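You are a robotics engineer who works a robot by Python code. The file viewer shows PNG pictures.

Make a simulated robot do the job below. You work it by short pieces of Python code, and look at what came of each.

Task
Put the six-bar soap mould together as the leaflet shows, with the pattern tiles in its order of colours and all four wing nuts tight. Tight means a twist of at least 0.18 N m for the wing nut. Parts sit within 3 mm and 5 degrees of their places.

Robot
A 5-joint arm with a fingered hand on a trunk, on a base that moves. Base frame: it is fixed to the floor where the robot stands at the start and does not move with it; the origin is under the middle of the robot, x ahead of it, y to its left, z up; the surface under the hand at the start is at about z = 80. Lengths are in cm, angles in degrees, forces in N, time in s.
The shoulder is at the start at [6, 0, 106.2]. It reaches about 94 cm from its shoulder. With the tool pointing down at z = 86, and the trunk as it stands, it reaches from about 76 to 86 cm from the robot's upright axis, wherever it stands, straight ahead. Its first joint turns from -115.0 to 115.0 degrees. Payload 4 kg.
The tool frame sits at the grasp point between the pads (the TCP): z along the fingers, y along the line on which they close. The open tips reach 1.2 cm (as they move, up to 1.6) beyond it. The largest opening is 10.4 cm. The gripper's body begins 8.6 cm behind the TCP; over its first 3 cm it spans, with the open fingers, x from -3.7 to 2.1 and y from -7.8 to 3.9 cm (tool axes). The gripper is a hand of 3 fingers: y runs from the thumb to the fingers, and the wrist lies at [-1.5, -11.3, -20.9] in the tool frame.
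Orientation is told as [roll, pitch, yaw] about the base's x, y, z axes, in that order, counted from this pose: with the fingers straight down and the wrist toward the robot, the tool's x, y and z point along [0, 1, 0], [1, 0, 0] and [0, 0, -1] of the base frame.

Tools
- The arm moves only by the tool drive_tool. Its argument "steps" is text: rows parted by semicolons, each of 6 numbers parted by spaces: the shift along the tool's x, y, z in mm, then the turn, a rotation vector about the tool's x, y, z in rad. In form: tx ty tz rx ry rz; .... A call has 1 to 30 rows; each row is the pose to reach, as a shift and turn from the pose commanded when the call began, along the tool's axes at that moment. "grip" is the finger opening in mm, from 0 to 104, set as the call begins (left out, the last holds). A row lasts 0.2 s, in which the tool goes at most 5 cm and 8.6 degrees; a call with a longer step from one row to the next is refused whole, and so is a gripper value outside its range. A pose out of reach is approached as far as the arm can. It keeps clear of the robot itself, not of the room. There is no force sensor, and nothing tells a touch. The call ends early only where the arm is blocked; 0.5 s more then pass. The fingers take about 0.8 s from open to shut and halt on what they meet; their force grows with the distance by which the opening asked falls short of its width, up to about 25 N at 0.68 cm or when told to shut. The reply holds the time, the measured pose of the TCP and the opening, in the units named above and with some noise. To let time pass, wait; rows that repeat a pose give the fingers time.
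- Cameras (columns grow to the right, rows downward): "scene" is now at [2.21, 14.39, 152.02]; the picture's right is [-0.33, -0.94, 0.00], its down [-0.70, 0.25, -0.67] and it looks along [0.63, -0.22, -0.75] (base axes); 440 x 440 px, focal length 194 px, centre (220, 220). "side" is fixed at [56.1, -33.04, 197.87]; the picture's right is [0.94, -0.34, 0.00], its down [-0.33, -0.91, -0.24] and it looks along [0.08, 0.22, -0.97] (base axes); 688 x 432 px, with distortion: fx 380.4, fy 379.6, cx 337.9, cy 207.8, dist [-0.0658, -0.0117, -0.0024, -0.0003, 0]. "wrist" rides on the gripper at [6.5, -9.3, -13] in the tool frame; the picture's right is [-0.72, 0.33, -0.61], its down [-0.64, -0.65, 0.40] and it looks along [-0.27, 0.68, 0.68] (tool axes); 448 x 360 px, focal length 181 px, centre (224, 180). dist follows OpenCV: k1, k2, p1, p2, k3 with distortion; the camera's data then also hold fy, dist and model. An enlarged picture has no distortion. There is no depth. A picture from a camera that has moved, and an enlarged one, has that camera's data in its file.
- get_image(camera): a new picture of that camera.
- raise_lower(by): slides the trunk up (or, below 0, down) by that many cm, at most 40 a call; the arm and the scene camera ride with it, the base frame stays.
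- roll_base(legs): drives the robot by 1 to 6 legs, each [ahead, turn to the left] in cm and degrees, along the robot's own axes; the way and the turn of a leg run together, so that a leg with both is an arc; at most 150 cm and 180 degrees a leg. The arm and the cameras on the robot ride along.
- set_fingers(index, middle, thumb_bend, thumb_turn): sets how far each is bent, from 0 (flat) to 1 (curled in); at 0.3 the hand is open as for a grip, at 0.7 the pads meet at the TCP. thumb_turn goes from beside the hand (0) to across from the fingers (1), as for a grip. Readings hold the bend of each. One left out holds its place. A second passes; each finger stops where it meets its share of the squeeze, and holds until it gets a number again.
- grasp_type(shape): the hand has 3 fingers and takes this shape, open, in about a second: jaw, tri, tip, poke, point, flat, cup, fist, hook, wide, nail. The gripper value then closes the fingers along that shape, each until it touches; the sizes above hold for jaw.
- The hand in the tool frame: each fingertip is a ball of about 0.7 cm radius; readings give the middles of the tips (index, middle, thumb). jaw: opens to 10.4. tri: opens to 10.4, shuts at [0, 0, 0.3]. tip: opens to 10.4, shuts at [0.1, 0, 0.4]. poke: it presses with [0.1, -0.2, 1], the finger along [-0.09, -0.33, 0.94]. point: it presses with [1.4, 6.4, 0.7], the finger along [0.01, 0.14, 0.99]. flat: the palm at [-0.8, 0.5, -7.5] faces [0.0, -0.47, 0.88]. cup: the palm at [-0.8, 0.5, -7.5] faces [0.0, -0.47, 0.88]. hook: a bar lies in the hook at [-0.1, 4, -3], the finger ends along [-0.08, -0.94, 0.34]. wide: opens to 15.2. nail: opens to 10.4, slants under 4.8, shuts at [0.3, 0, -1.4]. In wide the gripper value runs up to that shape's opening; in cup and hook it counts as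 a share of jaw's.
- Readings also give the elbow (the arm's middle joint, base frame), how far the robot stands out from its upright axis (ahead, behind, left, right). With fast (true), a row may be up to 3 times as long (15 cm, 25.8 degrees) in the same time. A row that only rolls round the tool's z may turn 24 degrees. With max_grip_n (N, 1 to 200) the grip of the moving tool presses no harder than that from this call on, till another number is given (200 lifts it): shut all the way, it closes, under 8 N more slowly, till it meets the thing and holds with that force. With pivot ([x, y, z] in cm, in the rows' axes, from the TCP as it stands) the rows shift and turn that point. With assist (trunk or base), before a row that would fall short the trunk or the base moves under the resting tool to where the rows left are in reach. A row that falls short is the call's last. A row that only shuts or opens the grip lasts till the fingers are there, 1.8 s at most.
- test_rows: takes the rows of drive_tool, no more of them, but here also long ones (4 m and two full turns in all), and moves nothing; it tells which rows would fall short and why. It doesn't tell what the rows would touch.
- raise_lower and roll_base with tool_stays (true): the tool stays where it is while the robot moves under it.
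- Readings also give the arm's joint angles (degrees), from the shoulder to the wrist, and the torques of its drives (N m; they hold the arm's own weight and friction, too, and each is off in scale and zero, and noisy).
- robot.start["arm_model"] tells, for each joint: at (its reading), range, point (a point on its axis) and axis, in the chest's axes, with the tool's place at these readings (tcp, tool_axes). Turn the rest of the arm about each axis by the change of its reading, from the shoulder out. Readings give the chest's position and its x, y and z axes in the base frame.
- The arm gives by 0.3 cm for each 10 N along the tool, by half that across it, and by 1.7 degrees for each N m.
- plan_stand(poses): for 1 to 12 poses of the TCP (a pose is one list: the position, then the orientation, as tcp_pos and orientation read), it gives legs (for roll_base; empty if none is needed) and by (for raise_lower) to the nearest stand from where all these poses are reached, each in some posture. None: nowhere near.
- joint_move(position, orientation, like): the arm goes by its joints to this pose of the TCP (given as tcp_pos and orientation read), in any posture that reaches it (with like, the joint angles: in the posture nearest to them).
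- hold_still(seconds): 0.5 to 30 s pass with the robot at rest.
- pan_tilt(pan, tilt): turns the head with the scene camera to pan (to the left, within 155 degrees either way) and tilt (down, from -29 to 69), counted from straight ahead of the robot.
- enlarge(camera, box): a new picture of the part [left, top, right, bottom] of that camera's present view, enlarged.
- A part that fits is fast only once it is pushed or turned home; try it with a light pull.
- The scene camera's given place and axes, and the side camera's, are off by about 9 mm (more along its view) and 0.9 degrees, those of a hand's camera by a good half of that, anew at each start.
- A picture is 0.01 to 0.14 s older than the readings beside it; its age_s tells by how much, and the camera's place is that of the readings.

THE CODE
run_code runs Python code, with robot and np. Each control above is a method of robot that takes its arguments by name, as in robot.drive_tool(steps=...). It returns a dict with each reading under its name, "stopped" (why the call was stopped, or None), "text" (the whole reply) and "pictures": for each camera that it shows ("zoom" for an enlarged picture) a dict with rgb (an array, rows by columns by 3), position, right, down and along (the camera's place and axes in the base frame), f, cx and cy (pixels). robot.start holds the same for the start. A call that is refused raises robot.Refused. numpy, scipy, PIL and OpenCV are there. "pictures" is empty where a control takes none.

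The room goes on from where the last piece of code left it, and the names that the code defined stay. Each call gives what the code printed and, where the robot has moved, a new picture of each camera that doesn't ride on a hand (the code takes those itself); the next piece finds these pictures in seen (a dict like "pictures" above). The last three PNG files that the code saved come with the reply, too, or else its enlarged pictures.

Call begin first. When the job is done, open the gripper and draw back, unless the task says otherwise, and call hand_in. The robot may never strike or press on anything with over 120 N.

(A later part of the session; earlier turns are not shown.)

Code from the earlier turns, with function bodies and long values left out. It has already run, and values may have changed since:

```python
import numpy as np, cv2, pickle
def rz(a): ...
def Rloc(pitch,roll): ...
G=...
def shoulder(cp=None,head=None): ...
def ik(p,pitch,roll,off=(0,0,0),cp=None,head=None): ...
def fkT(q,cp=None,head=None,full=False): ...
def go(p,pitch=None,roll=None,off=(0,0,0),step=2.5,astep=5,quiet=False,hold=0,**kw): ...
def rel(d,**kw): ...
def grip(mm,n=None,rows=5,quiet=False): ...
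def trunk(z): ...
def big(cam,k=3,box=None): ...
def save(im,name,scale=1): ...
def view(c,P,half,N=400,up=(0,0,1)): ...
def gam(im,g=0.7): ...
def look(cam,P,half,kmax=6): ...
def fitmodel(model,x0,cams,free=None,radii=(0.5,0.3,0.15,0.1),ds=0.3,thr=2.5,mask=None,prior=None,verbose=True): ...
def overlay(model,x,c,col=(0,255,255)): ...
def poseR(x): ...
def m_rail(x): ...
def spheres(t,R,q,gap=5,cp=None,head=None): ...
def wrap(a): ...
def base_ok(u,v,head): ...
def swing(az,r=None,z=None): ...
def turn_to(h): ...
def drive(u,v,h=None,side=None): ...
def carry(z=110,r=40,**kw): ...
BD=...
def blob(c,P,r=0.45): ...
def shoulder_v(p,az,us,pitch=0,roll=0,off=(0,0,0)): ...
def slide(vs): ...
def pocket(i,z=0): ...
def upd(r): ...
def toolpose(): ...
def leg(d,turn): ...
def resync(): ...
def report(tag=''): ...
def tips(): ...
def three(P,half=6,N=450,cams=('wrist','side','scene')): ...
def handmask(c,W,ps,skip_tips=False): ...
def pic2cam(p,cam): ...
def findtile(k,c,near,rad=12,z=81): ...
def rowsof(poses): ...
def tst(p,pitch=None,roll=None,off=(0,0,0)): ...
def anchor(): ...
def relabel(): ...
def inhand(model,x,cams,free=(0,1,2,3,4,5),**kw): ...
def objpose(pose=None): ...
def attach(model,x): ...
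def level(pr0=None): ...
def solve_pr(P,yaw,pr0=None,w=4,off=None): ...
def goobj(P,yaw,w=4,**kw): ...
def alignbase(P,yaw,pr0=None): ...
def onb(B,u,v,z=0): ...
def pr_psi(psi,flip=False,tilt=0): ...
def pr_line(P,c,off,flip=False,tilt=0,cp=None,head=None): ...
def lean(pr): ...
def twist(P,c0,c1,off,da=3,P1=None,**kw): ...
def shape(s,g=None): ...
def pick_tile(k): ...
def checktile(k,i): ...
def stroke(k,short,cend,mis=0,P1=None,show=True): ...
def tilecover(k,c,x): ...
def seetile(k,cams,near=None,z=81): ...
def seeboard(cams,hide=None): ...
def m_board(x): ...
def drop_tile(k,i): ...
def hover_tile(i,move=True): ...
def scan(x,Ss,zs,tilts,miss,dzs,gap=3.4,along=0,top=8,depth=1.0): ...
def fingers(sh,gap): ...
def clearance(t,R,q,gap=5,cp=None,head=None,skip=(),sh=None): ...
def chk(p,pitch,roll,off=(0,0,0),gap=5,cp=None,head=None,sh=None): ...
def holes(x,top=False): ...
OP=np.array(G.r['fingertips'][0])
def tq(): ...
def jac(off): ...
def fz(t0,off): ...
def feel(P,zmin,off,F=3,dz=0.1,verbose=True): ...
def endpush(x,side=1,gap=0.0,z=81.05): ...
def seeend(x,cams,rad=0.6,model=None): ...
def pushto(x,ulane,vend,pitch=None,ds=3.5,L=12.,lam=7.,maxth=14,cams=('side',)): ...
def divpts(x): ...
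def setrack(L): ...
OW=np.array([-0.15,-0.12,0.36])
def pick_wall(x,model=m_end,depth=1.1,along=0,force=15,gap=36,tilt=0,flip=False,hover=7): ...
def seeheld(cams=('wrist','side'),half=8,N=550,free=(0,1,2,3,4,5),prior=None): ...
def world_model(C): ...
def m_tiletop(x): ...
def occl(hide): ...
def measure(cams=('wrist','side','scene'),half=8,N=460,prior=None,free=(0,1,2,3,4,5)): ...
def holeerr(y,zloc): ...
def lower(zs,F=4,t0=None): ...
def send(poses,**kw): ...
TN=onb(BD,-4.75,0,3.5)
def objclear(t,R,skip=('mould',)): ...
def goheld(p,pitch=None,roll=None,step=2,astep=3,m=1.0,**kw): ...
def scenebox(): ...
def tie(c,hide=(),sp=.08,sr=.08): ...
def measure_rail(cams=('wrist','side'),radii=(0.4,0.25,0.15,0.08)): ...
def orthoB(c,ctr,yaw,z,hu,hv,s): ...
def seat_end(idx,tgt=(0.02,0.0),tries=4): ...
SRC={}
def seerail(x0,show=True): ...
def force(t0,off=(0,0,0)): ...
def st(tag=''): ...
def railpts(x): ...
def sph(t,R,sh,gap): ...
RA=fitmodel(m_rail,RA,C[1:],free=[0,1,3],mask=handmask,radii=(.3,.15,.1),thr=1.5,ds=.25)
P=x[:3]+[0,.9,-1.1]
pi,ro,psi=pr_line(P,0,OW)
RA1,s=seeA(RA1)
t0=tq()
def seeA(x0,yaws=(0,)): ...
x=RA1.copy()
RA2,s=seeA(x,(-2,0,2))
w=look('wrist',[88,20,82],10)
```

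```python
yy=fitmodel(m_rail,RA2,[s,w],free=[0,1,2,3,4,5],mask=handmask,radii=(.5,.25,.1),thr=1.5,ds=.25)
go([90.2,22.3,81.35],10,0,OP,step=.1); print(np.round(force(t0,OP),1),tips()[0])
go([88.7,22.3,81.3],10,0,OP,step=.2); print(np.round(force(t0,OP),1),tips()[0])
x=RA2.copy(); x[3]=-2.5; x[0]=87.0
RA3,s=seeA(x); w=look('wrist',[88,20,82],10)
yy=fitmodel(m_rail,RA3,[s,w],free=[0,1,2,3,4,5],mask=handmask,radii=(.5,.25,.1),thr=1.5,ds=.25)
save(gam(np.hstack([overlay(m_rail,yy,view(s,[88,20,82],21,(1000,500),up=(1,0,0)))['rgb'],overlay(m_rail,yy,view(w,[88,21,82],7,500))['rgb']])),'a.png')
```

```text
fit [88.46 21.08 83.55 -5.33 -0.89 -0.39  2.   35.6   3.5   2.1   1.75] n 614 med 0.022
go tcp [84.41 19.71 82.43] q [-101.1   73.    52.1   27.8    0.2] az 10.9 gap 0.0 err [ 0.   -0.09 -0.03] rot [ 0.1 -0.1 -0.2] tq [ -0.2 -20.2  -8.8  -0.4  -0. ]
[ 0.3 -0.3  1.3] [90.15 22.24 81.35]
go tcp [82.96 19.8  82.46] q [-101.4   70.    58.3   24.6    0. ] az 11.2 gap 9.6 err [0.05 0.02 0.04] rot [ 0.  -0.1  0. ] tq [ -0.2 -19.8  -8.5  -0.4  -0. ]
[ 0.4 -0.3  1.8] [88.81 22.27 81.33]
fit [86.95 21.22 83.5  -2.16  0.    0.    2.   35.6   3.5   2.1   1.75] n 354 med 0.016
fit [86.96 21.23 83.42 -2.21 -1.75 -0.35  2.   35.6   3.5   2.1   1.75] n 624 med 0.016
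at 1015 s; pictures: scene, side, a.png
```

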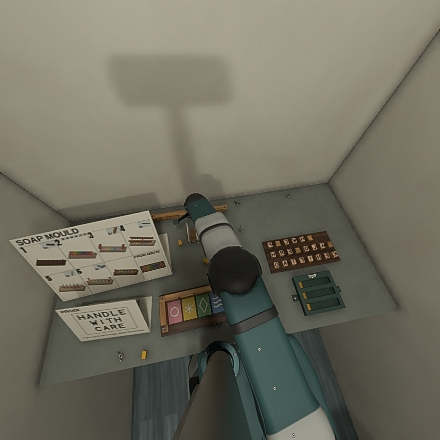

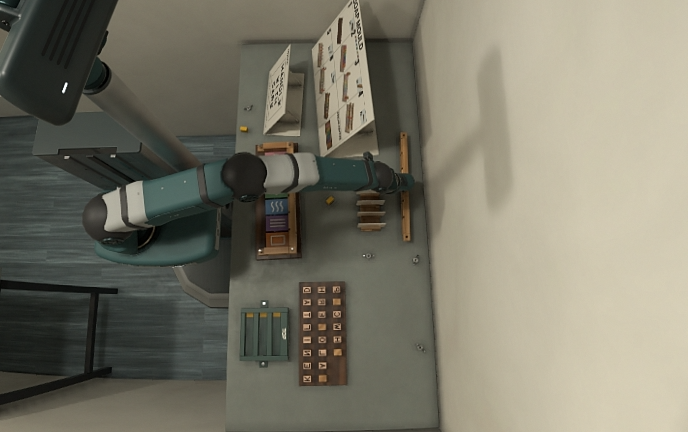

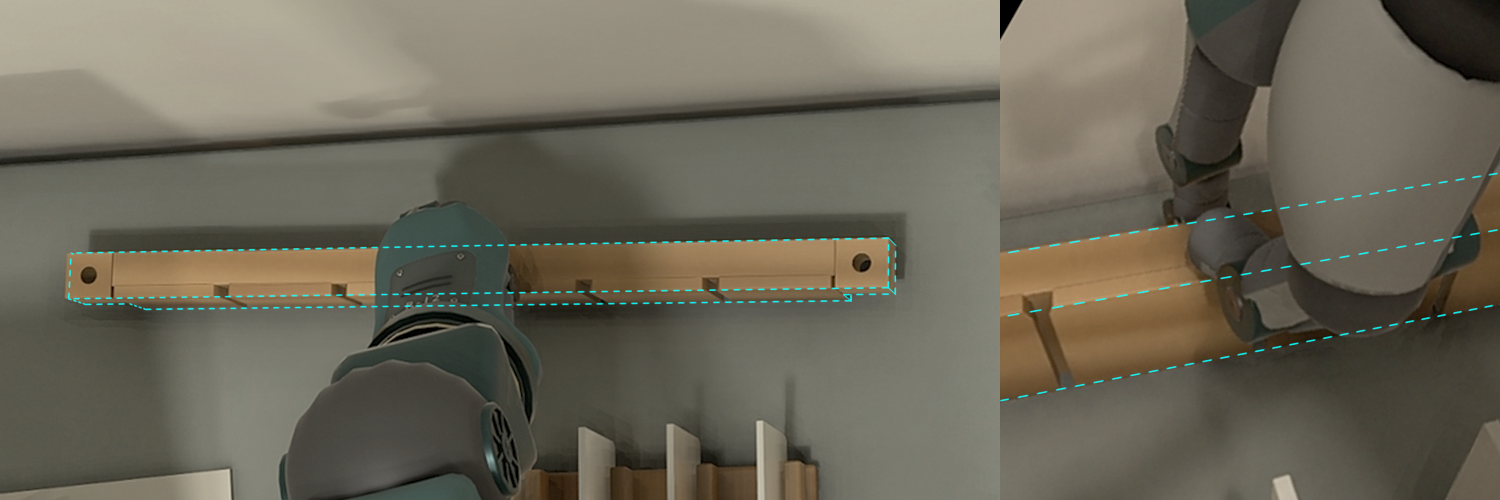

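```python
go([89.5,22.3,81.4],10,0,OP,step=.3,quiet=True); go([89.6,22.3,90],10,0,OP,step=1,quiet=True); go([87,17,94],5,0,OP,quiet=True)
shape('jaw',36); G.minclear=.5
s=big('side',6,(365,120,440,260)); w=big('wrist',2.2,(0,0,448,360))
RA3=fitmodel(m_rail,RA3,[s,w],free=[0,1,3],mask=handmask,radii=(.4,.2,.1),thr=1.5,ds=.25)
P=RA3[:3]+rz(RA3[3])@np.array([0,.8,-1.1]); pi,ro,psi=pr_line(P,RA3[3],OW); print(pi,ro,psi); chk(P,pi,ro,OW,gap=3.6)
pf,rf=pr_psi(psi,True); print(pf,rf,TN)
for ub in(13.8,8):
  for tz in(116,128,138):
    Pn=onb(BD,-4.75,-.8,2.5); az=BD[3]-psi
    sv=shoulder_v(Pn,az,ub,pf,rf,OW); cp=np.array([ub,sv+6,tz]); print(ub,tz,'sv %.1f'%sv,end=' '); chk(Pn,pf,rf,OW,gap=1.4,cp=cp)
    t,R,q,az=ik(Pn,pf,rf,OW,cp); print('    E,W',np.round(fkT(q,cp,None,True)[3:],1).tolist(),'cam',np.round(t+R@np.array([6.5,-9.3,-13]),1))
```

```text
fit [86.99 21.23 83.5  -1.89  0.    0.    2.   35.6   3.5   2.1   1.75] n 753 med 0.024
-1.2167904038793804 16.859393904739363 -13.392574585894323
q [-101.7   72.3   57.1   12.4   16.9] ok az 11.5 {'leaflet': 5.7, 'rack': 3.1, 'back': 1.5}
75.21785871306328 -163.1406079047947 [41.66 17.4  85.52]
13.8 116 sv 11.5 q [-105.5   43.8  118.7   55.7 -163.1] ok az 15.3 {'mould': 5.6}
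    E,W [[39.0, 18.4, 137.9], [52.7, 22.1, 105.2]] cam [51.  12.8 98.9]
13.8 128 sv 11.5 q [-105.5   63.4  109.    45.8 -163.1] ok az 15.3 {'mould': 5.6}
    E,W [[44.7, 19.9, 139.9], [52.7, 22.1, 105.2]] cam [51.  12.8 98.9]
13.8 138 sv 11.5 q [-105.5   79.9   95.9   42.4 -163.1] ok az 15.3 {'mould': 5.6}
    E,W [[46.6, 20.5, 140.3], [52.7, 22.1, 105.2]] cam [51.  12.8 98.9]
8 116 sv 9.9 q [-105.5   48.5  106.2   63.5 -163.1] ok az 15.3 {'mould': 5.6}
    E,W [[34.9, 17.3, 135.7], [52.7, 22.1, 105.2]] cam [51.  12.8 98.9]
8 128 sv 9.9 q [-105.5   66.5   96.7   55.  -163.1] ok az 15.3 {'mould': 5.6}
    E,W [[39.4, 18.5, 138.1], [52.7, 22.1, 105.2]] cam [51.  12.8 98.9]
8 138 sv 9.9 q [-105.5   82.6   83.3   52.3 -163.1] ok az 15.3 {'mould': 5.6}
    E,W [[40.9, 18.9, 138.7], [52.7, 22.1, 105.2]] cam [51.  12.8 98.9]
at 1023 s; pictures: scene, side, 1825_zoom.png, 1826_zoom.png, 1827_zoom.png
```

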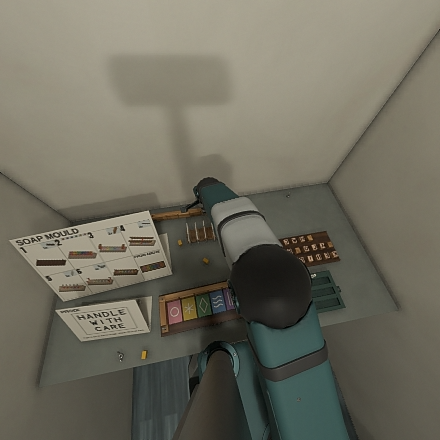

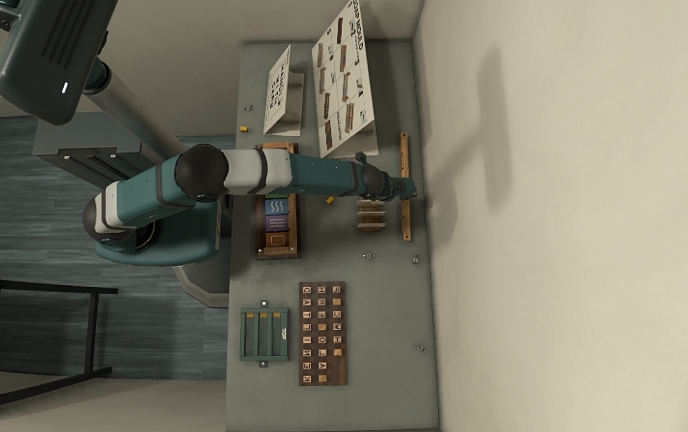

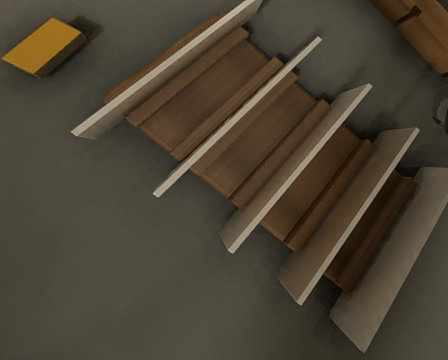

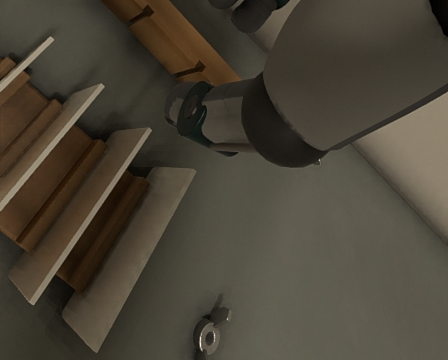

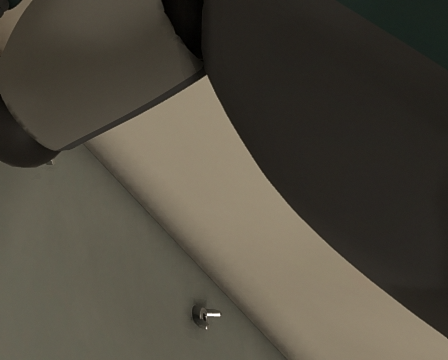

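```python
WD=w; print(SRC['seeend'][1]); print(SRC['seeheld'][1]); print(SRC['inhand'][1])
x=RA3.copy(); x[2]=83.6; x[8]=3.6; x[10]=1.8
P=x[:3]+rz(x[3])@np.array([0,.8,-1.15]); pi,ro,psi=pr_line(P,x[3],OW)
go(P+[0,0,6],pi,ro,OW,quiet=True); relabel(); go(P+[0,0,2.6],pi,ro,OW,quiet=True); relabel()
s=big('side',6,(365,120,440,260)); w=big('wrist',2.2,(0,0,448,360))
xs=fitmodel(m_rail,x,[s],free=[0,1,3],mask=handmask,radii=(.3,.15,.1),thr=1.5,ds=.25)
xw=fitmodel(m_rail,x,[w],free=[0,1,3],mask=handmask,radii=(.3,.15,.1),thr=1.5,ds=.25)
print((tips()-xs[:3])@rz(xs[3]))
save(gam(np.hstack([overlay(m_rail,xs,view(s,[87,21,82],21,(1000,500),up=(1,0,0)))['rgb'],overlay(m_rail,xw,view(w,[87,21,83],6,500))['rgb']])),'a.png')
```

```text
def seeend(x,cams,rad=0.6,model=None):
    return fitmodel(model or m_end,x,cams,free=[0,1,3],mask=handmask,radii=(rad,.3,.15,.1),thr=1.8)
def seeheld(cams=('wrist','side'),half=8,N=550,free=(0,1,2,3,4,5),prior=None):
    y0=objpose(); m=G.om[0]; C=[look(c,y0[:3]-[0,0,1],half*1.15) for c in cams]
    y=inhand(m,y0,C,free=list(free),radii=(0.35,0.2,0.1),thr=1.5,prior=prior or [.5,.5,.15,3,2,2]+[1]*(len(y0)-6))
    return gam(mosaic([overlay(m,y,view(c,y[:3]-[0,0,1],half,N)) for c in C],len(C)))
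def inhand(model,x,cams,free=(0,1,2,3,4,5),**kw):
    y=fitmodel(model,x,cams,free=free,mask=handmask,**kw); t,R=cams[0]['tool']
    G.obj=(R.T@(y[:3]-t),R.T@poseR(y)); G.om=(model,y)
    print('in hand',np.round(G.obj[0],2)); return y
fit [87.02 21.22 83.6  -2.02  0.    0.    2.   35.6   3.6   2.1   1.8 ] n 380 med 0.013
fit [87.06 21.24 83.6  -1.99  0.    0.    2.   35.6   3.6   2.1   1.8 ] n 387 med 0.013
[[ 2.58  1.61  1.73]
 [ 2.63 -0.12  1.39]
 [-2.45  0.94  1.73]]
at 1025 s; pictures: scene, side, a.png
```

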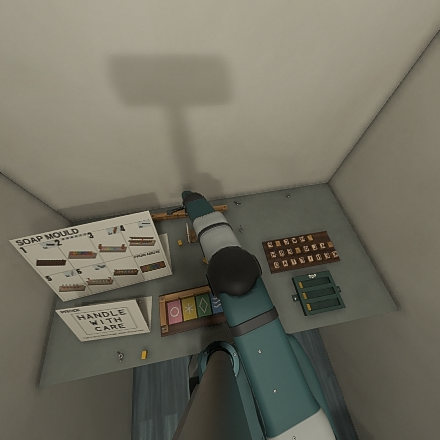

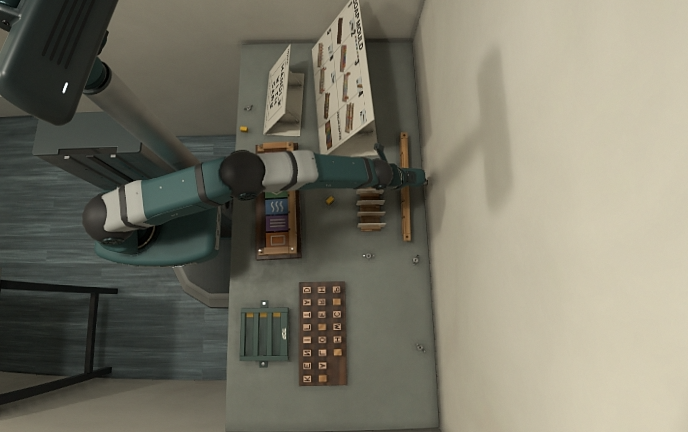

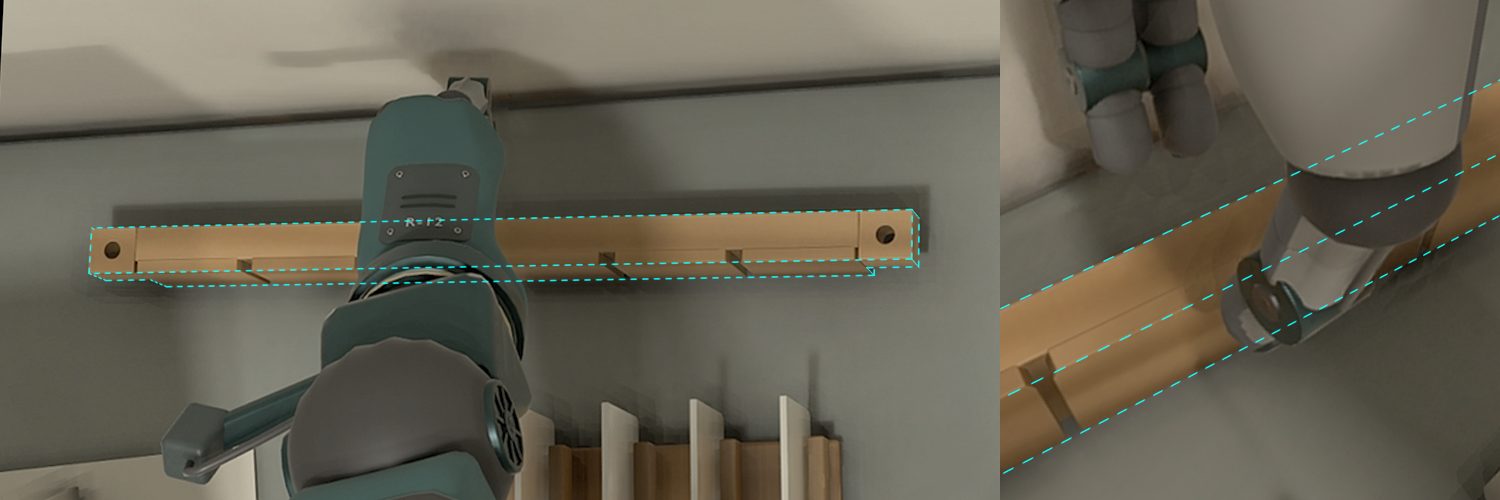

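```python
print(G.r['fingertips'],G.r['bend'],G.r['shape']); report('h')
x=(xs+xw)/2
P=x[:3]+rz(x[3])@np.array([0,.85,-1.15]); pi,ro,psi=pr_line(P,x[3],OW)
go(P,pi,ro,OW,step=.7); print((tips()-x[:3])@rz(x[3]))
grip(0,12); print((tips()-x[:3])@rz(x[3])); attach(m_rail,x)
rel([0,0,1.5],step=.4)
s=big('side',6,(365,120,440,260)); w=big('wrist',2.2,(0,0,448,360))
y=inhand(m_rail,objpose(),[w,s],radii=(.6,.3,.15,.1),thr=1.5,ds=.25,prior=[.5,.5,.3,3,2,2]+[1]*5)
save(gam(np.hstack([overlay(m_rail,y,view(s,[87,21,83],21,(1000,500),up=(1,0,0)))['rgb'],overlay(m_rail,y,view(w,[87,21,84],6,500))['rgb']])),'a.png')
print(level())
```

```text
[[0.61, 2.46, 0.36], [-1.16, 2.51, 0.38], [-0.03, -2.57, 0.24]] [0.56, 0.56, 0.56, 1.0] jaw
h tcp [87.18 22.15 85.57] q [-101.8   68.8   59.2   13.8   16.8] az 11.6 gap 3.57 err [0. 0. 0.] rot [-0.1  0.   0.1] tq [  0.2 -20.8  -9.1  -0.7  -0. ]
go tcp [87.23 22.15 82.78] q [-101.8   72.4   56.9   12.5   16.8] az 11.6 gap 3.57 err [ 0.03  0.   -0.05] rot [-0.2  0.   0.2] tq [  0.4 -20.5  -9.3  -0.6  -0. ]
[[ 2.61  1.61 -1.06]
 [ 2.66 -0.13 -1.4 ]
 [-2.42  0.94 -1.06]]
grip 1.49 [0.66, 0.65, 0.63, 1.0] [[0.64, 1.27, 0.45], [-1.04, 1.31, 0.46], [-0.06, -1.76, 0.31]]
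[[ 1.41  1.63 -1.16]
 [ 1.46 -0.02 -1.47]
 [-1.62  0.91 -1.14]]
go tcp [87.11 22.12 84.27] q [-101.8   70.3   58.5   13.    16.8] az 11.6 gap 1.43 err [-0.09 -0.04 -0.06] rot [-0.2  0.   0.2] tq [ -0.1 -21.  -10.4  -0.8  -0. ]
fit [86.85 21.13 85.06 -2.47  0.29  2.38  2.   35.6   3.6   2.1   1.8 ] n 776 med 0.011
in hand [-0.84 -0.22 -0.96]
(np.float64(-0.9507000203164074), np.float64(12.919172524626715), np.float64(-10.95847534916173))
at 1029 s; pictures: scene, side, a.png
```

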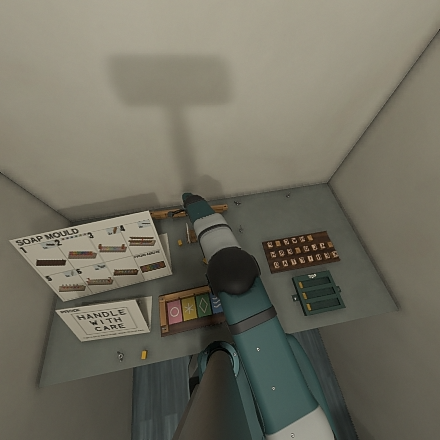

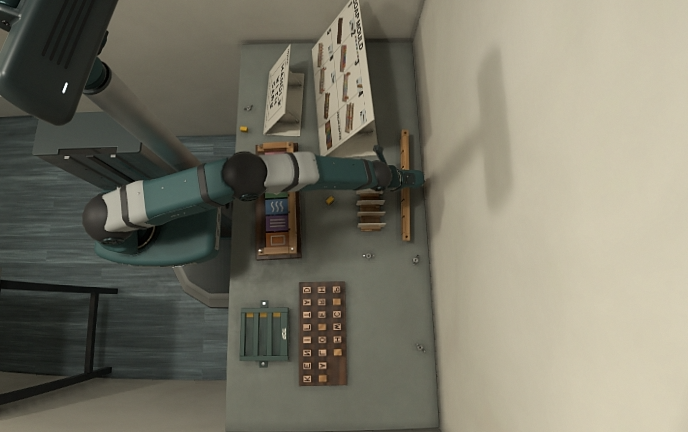

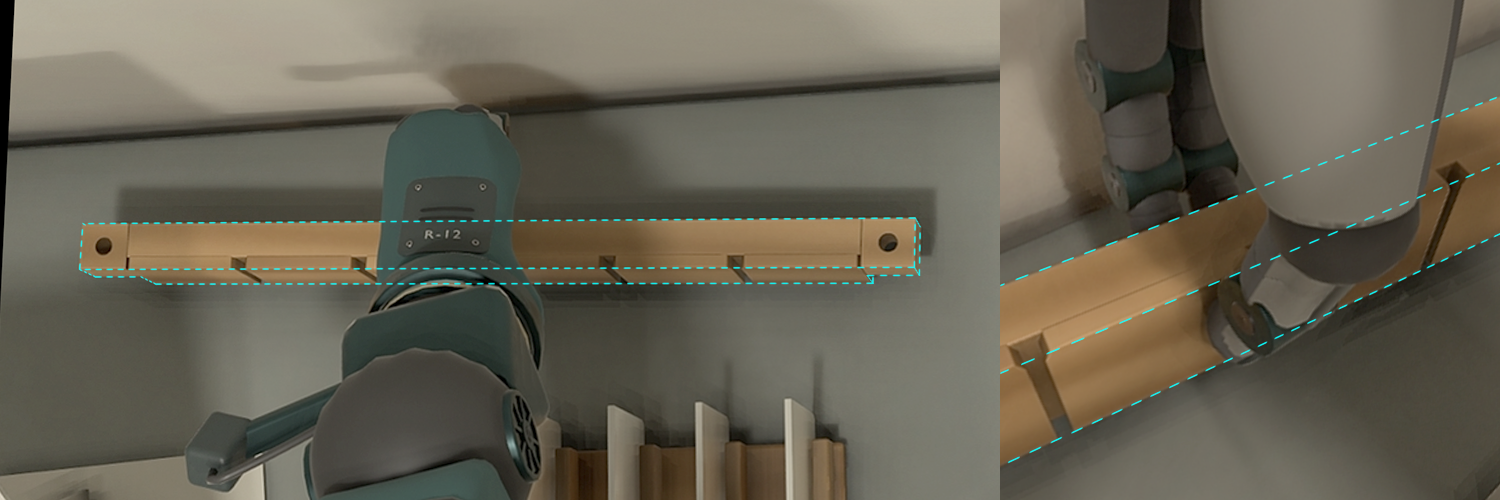

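```python
def hand_rail(show=False,cams=('wrist','side')):
    y0=objpose(); C=[]
    for cn in cams: C.append(big('wrist',2.2,(0,0,448,360)) if cn=='wrist' else look(cn,y0[:3],21))
    y=inhand(m_rail,y0,C,radii=(.6,.3,.15,.1),thr=1.5,ds=.25,prior=[.5,.5,.3,3,2,2]+[1]*5); print('level',np.round(level(),2),G.r['time_s'],G.r['finger_gap']); G.C=C
    return y
rel([0,0,1.5],step=.4); y=hand_rail()
send([G.cmd]*15); y=hand_rail()
```

```text
go tcp [87.15 22.15 85.87] q [-101.8   68.4   59.5   13.8   16.8] az 11.6 gap 1.43 err [-0.05 -0.01  0.03] rot [-0.1 -0.1  0.2] tq [ -0.  -21.5  -9.9  -0.8   0. ]
fit [86.87 21.14 86.68 -2.51 -0.05  2.59  2.   35.6   3.6   2.1   1.8 ] n 778 med 0.017
in hand [-0.86 -0.25 -0.98]
level [ -0.66  12.69 -10.81] 1030.6 1.43
fit [86.91 21.28 86.44 -1.58 -0.33  1.1   2.   35.6   3.6   2.1   1.8 ] n 771 med 0.011
in hand [-0.7  -0.16 -0.88]
level [ -0.54  15.15 -11.82] 1033.7 1.51
at 1034 s; pictures: scene, side, 1879_zoom.png, 1880_zoom.png, 1881_zoom.png
```

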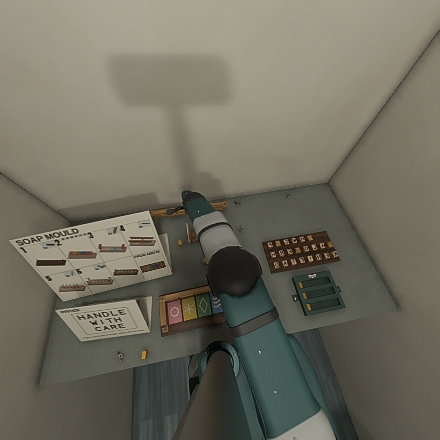

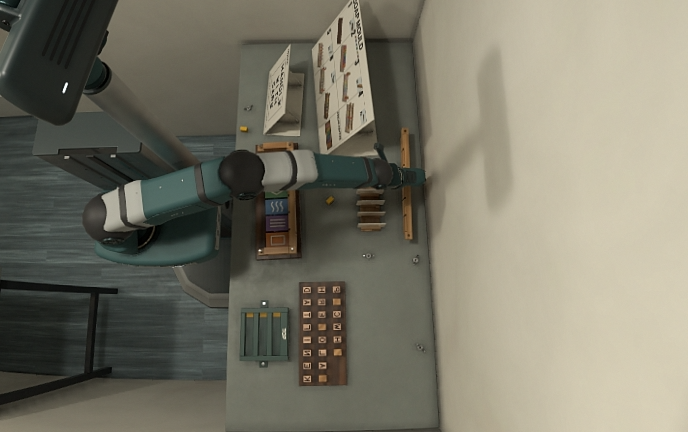

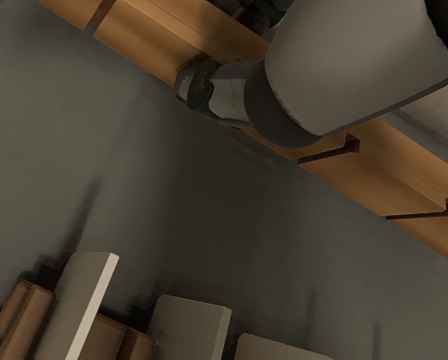

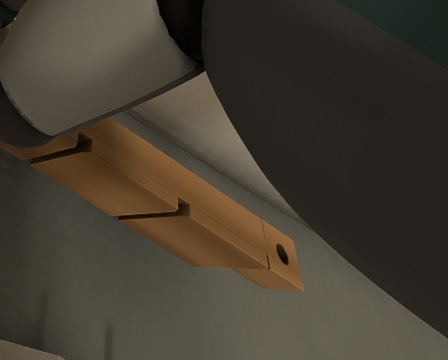

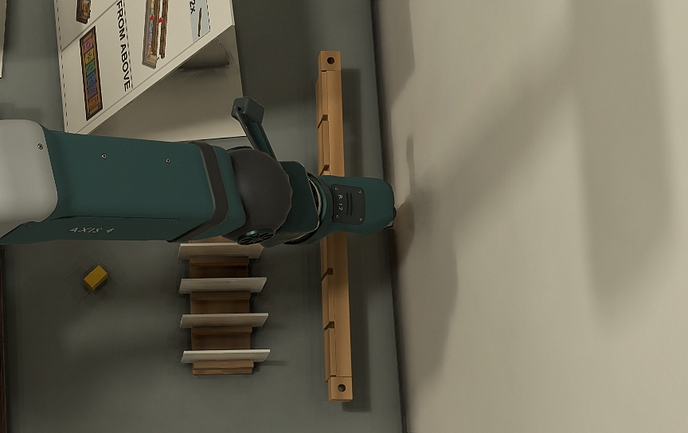

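```python
print(G.r['bend'],G.r['fingertips'])
for k in range(3):
    send([G.cmd]*15); y=hand_rail(); print(G.r['bend'],G.r['fingertips'])
save(gam(overlay(m_rail,y,view(G.C[0],y[:3]-[0,0,1],6,600))['rgb']),'a.png')
```

```text
[0.66, 0.65, 0.63, 1.0] [[0.64, 1.27, 0.45], [-1.0, 1.31, 0.39], [-0.06, -1.76, 0.31]]
fit [86.91 21.28 86.43 -3.28 -0.19  1.42  2.   35.6   3.6   2.1   1.8 ] n 775 med 0.011
in hand [-0.71 -0.16 -0.87]
level [ -0.57  14.61 -13.09] 1036.8 1.52
[0.66, 0.66, 0.63, 1.0] [[0.64, 1.27, 0.45], [-1.0, 1.31, 0.39], [-0.06, -1.76, 0.31]]
fit [86.98 21.31 86.42 -1.79  0.38  0.36  2.   35.6   3.6   2.1   1.8 ] n 767 med 0.011
in hand [-0.68 -0.09 -0.85]
level [ -1.39  16.07 -12.76] 1039.9 1.41
[0.65, 0.65, 0.63, 1.0] [[0.64, 1.27, 0.45], [-1.0, 1.31, 0.39], [-0.06, -1.76, 0.31]]
fit [86.98 21.27 86.4  -2.71  1.11  0.74  2.   35.6   3.6   2.1   1.8 ] n 769 med 0.009
in hand [-0.71 -0.08 -0.84]
level [ -2.    15.21 -13.02] 1043.0 1.38
[0.65, 0.65, 0.63, 1.0] [[0.64, 1.27, 0.45], [-1.22, 1.3, 0.44], [-0.06, -1.76, 0.31]]
at 1043 s; pictures: scene, side, a.png
```

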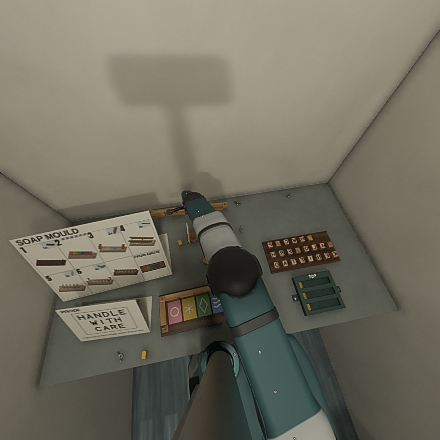

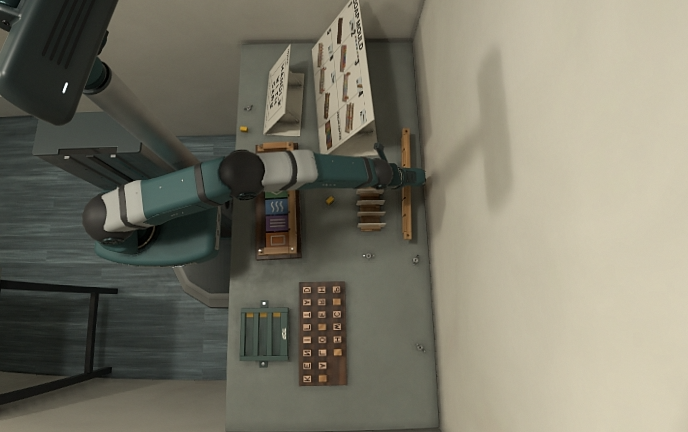

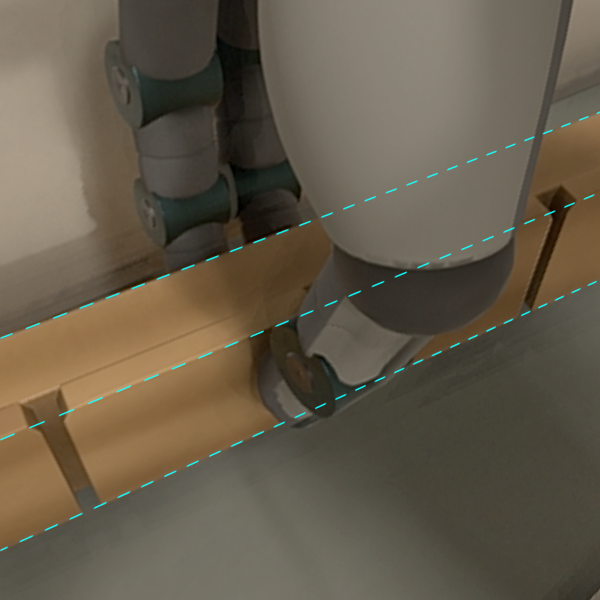

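```python
def quick(n=4,rows=5):
    for k in range(n):
        send([G.cmd]*rows); y0=objpose(); c=look('side',y0[:3],21)
        y=fitmodel(m_rail,y0,[c],free=[0,1,3],mask=handmask,radii=(.6,.3,.15,.1),thr=1.5,ds=.4,verbose=False)
        print(G.r['time_s'],np.round(y[[0,1,3]],2),G.r['finger_gap'],G.r['bend'])
grip(0,20); quick(6)
y=hand_rail()
save(gam(overlay(m_rail,y,view(G.C[0],y[:3]-[0,0,1],6,600))['rgb']),'a.png')
```

```text
grip 1.22 [0.66, 0.65, 0.64, 1.0] [[0.64, 1.27, 0.45], [-1.13, 1.29, 0.44], [-0.1, -1.52, 0.28]]
1045.2 [87.   21.18 -2.01] 1.22 [0.66, 0.65, 0.64, 1.0]
1046.3 [87.   21.18 -2.01] 1.22 [0.66, 0.65, 0.64, 1.0]
1047.4 [87.   21.2  -2.01] 1.22 [0.66, 0.65, 0.64, 1.0]
1048.5 [87.   21.15 -2.01] 1.22 [0.66, 0.65, 0.64, 1.0]
1049.6 [87.   21.19 -2.01] 1.22 [0.66, 0.65, 0.64, 1.0]
1050.7 [87.01 21.22 -2.11] 1.28 [0.65, 0.65, 0.64, 1.0]
fit [87.01 21.24 86.38 -1.83  1.28  2.08  2.   35.6   3.6   2.1   1.8 ] n 779 med 0.011
in hand [-0.74 -0.05 -0.83]
level [ -1.92  13.1  -10.49] 1050.7 1.28
at 1051 s; pictures: scene, side, a.png
```

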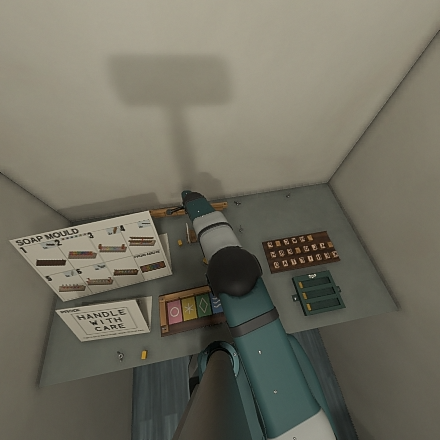

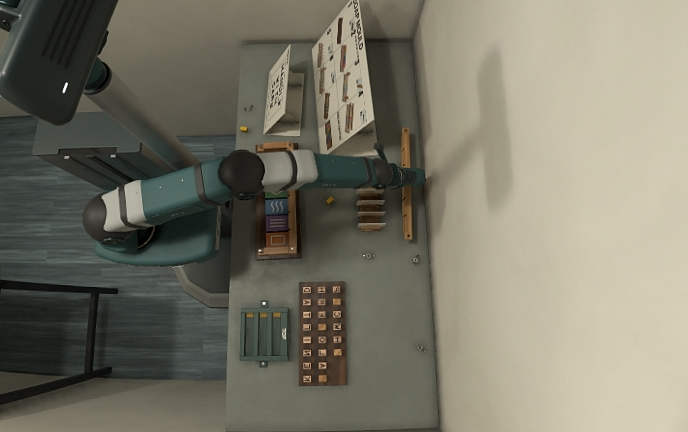

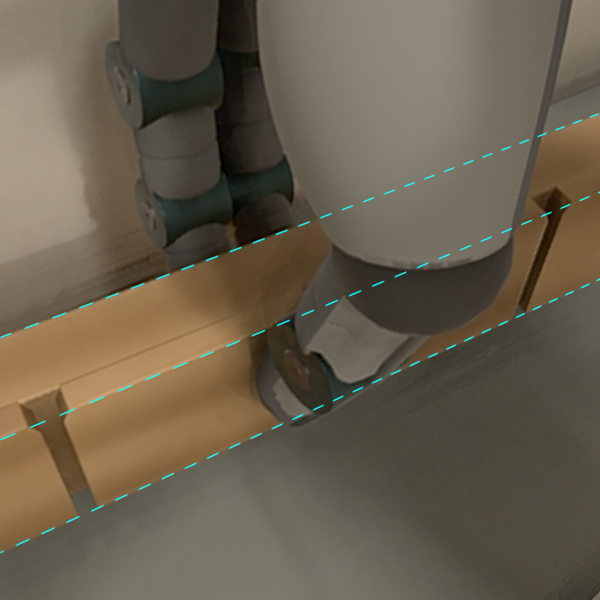

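```python
goheld([86.5,21,88],quiet=True,step=1)
goheld([85.5,5,88.5],quiet=True,step=1.5)
goheld([84,2,95],quiet=True,step=1.5)
goheld([63,-10,97],quiet=True,step=2)
goheld([63,-10,97],37,15,astep=3,quiet=True)
goheld([63,-10,97],37,-166,astep=5,quiet=True)
goheld([63,-10,97],75,-166,astep=3)
y=hand_rail(); print(G.r['bend'])
save(gam(np.hstack([overlay(m_rail,y,view(G.C[1],y[:3],21,(1000,500),up=(1,0,0)))['rgb'],overlay(m_rail,y,view(G.C[0],y[:3]-[0,0,1],6,500))['rgb']])),'a.png')
```

```text
part clear {'rack': 3.9, 'back': 5.2, 'z': 3.1}
part clear {'rack': 3.2, 'back': 2.9, 'z': 3.9}
part clear {'rack': 4.4, 'back': 3.0, 'z': 5.6}
part clear {'rack': 6.5, 'back': 5.1}
part clear {'rack': 6.6}
part clear {'rack': 6.8}
part clear {'rack': 7.9}
go tcp [ 62.62 -10.74  96.28] q [ -75.4   57.7   62.    98.5 -166. ] az -14.8 gap 1.18 err [ 0.05  0.01 -0.01] rot [0.  0.2 0. ] tq [ -0.1 -19.8  -8.3   0.7   0. ]
fit [ 63.1   -9.93  96.97 154.03   1.88   1.69   2.    35.6    3.6    2.1    1.8 ] n 668 med 0.016
in hand [-0.82 -0.06 -0.83]
level [  76.76 -169.14  171.28] 1073.0 1.18
[0.66, 0.65, 0.63, 1.0]
at 1073 s; pictures: scene, side, a.png
```

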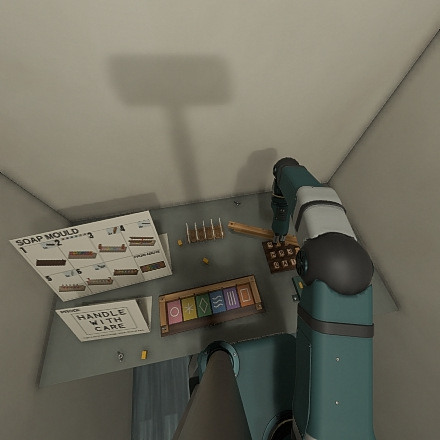

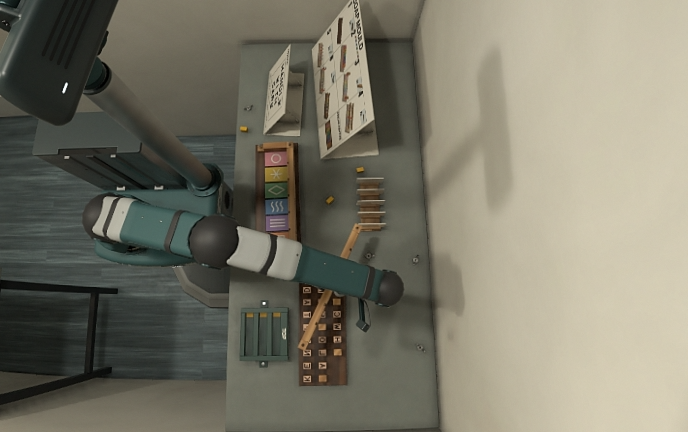

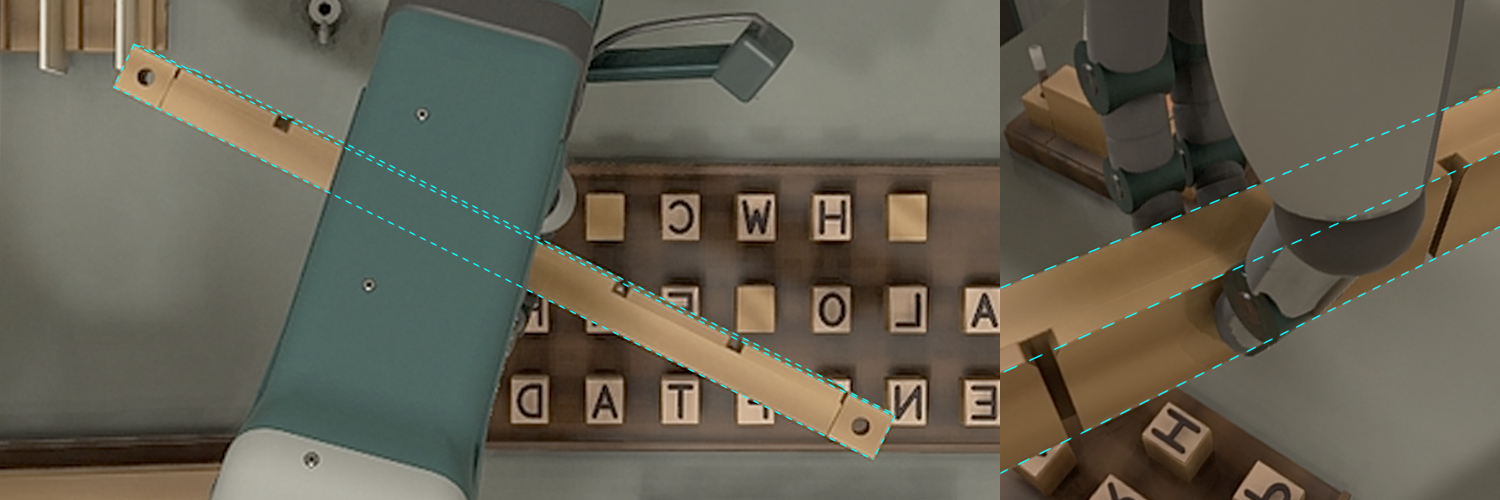

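```python
YN=BD[3]+180
trunk(128); anchor()
PN=onb(BD,-4.75,0,3.6)
pi,ro,ry_=level(); print(pi,ro,ry_)
ro=max(ro,-169); Ro=Rloc(pi,ro)@G.obj[1]; ry_=np.degrees(np.arctan2(Ro[1,0],Ro[0,0])); az=wrap(YN-ry_)
sv=shoulder_v(PN,az,shoulder()[0],pi,ro,G.obj[0]); print(az,sv)
P=G.cmd[0]+G.cmd[1]@G.obj[0]
goheld([56,-5,97],pi,ro,quiet=True)
slide(sv); anchor()
goheld([46,12,95],pi,ro,quiet=True)
goheld(PN+[0,0,7],pi,ro)
y=hand_rail(); print(solve_pr(PN,YN)); print(holeerr(y,-1.8)@rz(BD[3]))
c=look('scene',PN,22)
save(gam(np.vstack([overlay(m_rail,y,view(k,y[:3],21,(1200,400),up=(1,0,0)))['rgb'] for k in (G.C[1],c)])),'a.png'); save(gam(overlay(m_rail,y,G.C[0])['rgb']),'b.png')
```

```text
76.7572517720632 -169.1434166042289 171.27705605848936
10.720612859241982 13.413567977638767
part clear {}
base [ 13.93  19.48 128.06] head -90.4 shoulder [ 13.89  13.48 128.06]
part clear {}
part clear {'proof': 6.0}
go tcp [41.65 16.49 91.85] q [-100.9   52.3  115.1   52.3 -168.8] az 10.5 gap 1.21 err [ 0.05 -0.   -0.05] rot [-0.1 -0.1 -0.2] tq [  0.3 -14.5  -2.6   0.8   0. ]
fit [  41.7    17.45   92.47 -181.21    0.61    0.23    2.     35.6     3.6     2.1     1.8 ] n 626 med 0.012
in hand [-0.87 -0.05 -0.74]
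level [  77.26 -169.32  168.65] 1083.6 1.21
(np.float64(77.13961987421845), np.float64(-173.2384262283815), array([ 2.5 ,  0.39, -0.16]))
[[-0.85  0.06  3.8 ]
 [ 0.96  0.01  3.66]]
at 1084 s; pictures: scene, side, a.png, b.png
```

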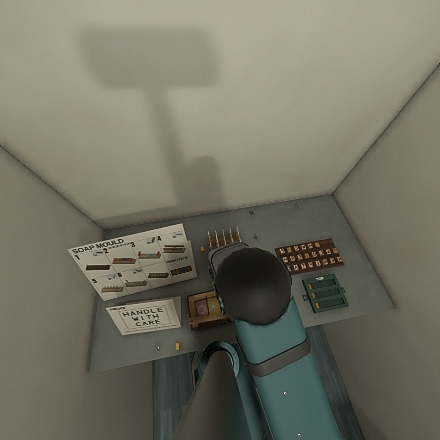

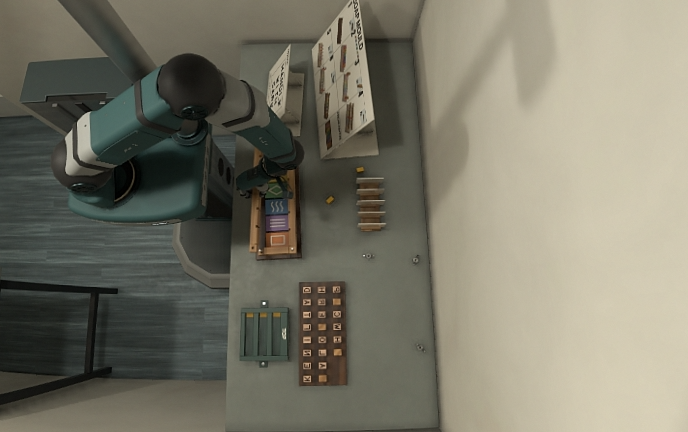

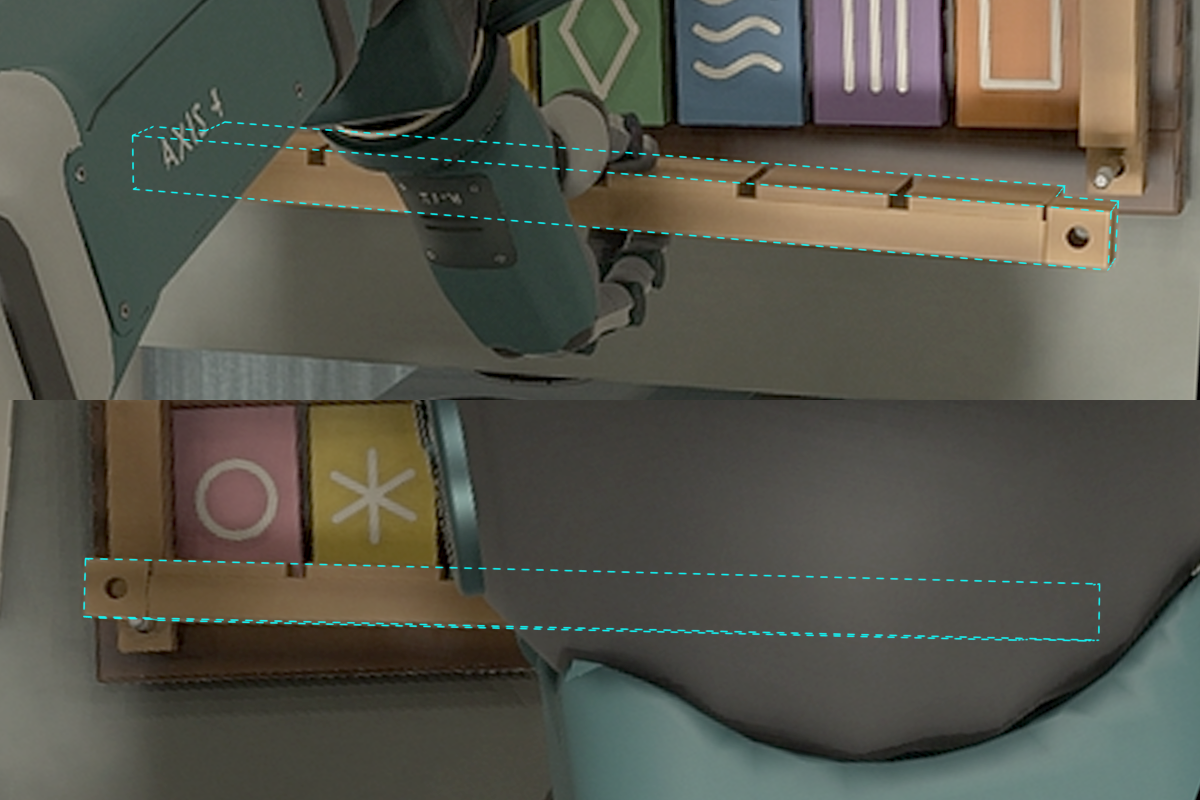

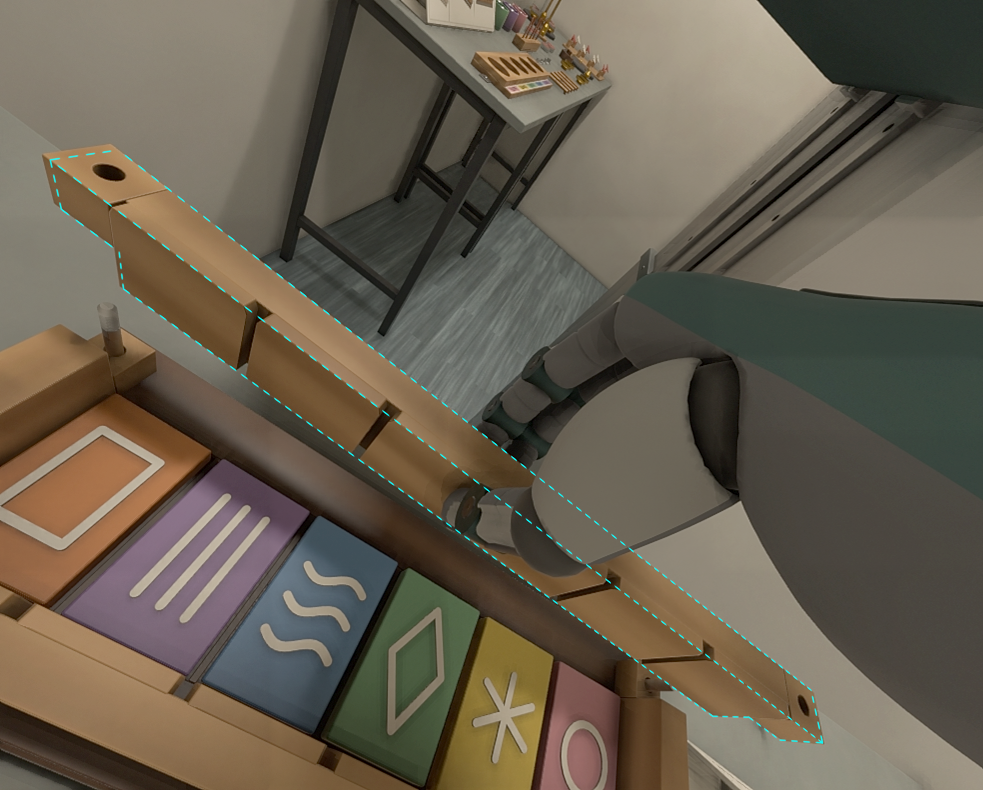

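```python
def meas3(show=True,radii=(.5,.25,.15,.08)):
    y0=objpose(); 
    C=[tie(big('wrist',2.2,(0,0,448,360)),[(m_rail,y0)]),big('side',6,(235,135,300,265)),tie(look('scene',onb(BD,0,14,4),10),[(m_rail,y0)])]
    y=fitmodel(m_rail,y0,C,free=[0,1,2,3,4,5],mask=handmask,radii=radii,thr=1.5,prior=[.5,.5,.3,3,2,2]+[1]*5,ds=.25)
    attach(m_rail,y); G.C=C; print('R,L:',(holeerr(y,-1.8)@rz(BD[3])).tolist().__repr__()[:0],np.round(holeerr(y,-1.8)@rz(BD[3]),2).tolist(),'t',G.r['time_s'],'inhand',np.round(G.obj[0],2),'level',np.round(level(),1))
    if show:
        ims=[overlay(m_rail,y,view(C[k],y[:3]+poseR(y)@np.array([0,s*16,-2]),4.5,(400,380),up=(1,0,0) if k else (0,0,1)))['rgb'] for k,s in((2,-1),(0,-1),(0,1),(1,1))]
        save(gam(np.hstack(ims)),'a.png')
    return y
pi,ro=77.0,-167.5
Ro=Rloc(pi,ro)@G.obj[1]; ry_=np.degrees(np.arctan2(Ro[1,0],Ro[0,0])); az=wrap(YN-ry_)
sv=shoulder_v(PN,az,shoulder()[0],pi,ro,G.obj[0]); print(az,sv)
slide(sv); anchor()
goheld(PN+[0,0,4.4],pi,ro,m=-3)
y=meas3(); relabel()
for k in range(3):
    send([G.cmd]*4); y=meas3(False)
```

```text
14.626453999289083 11.502271648708447
base [ 13.62  17.58 128.05] head -90.3 shoulder [ 13.59  11.58 128.05]
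part clear {'proof': 5.2, 'z': 6.2}
go tcp [41.63 16.49 89.44] q [-104.7   56.8  111.9   51.4 -167.5] az 14.4 gap 1.19 err [-0.04  0.06  0.03] rot [-0.   0.1  0.1] tq [  0.4 -15.2  -2.2   0.7  -0. ]
 tie wrist [ 0.03 -0.11 -0.05 -0.02]
 tie scene [-0.05 -0.07 -0.    0.  ]
fit [  41.77   17.36   90.13 -176.97   -0.54    1.38    2.     35.6     3.6     2.1     1.8 ] n 697 med 0.016
R,L:  [[0.43, -0.08, 1.79], [-0.25, -0.09, 0.99]] t 1086.3 inhand [-0.75 -0.18 -0.81] level [  76.3 -169.5  170.1]
 tie wrist [ 0.04 -0.14 -0.08 -0.11]
 tie scene [-0.05 -0.08 -0.    0.01]
fit [  41.78   17.31   90.14 -177.     -0.52    1.28    2.     35.6     3.6     2.1     1.8 ] n 694 med 0.017
R,L:  [[0.43, -0.12, 1.77], [-0.23, -0.14, 1.02]] t 1087.1 inhand [-0.72 -0.19 -0.77] level [  76.4 -169.4  170. ]
 tie wrist [ 0.04 -0.14 -0.08 -0.11]
 tie scene [-0.03 -0.07 -0.    0.01]
fit [  41.78   17.31   90.14 -177.02   -0.53    1.27    2.     35.6     3.6     2.1     1.8 ] n 699 med 0.016
R,L:  [[0.42, -0.12, 1.77], [-0.22, -0.14, 1.03]] t 1088.0 inhand [-0.72 -0.19 -0.77] level [  76.4 -169.4  170. ]
 tie wrist [ 0.04 -0.14 -0.08 -0.11]
 tie scene [-0.02 -0.07 -0.    0.01]
fit [  41.69   17.41   90.11 -176.21    0.49    2.1     2.     35.6     3.6     2.1     1.8 ] n 693 med 0.016
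R,L:  [[0.6, -0.04, 1.99], [-0.5, -0.08, 0.76]] t 1089.1 inhand [-0.82 -0.11 -0.75] level [  77.3 -170.9  171.9]
at 1089 s; pictures: scene, side, a.png
```

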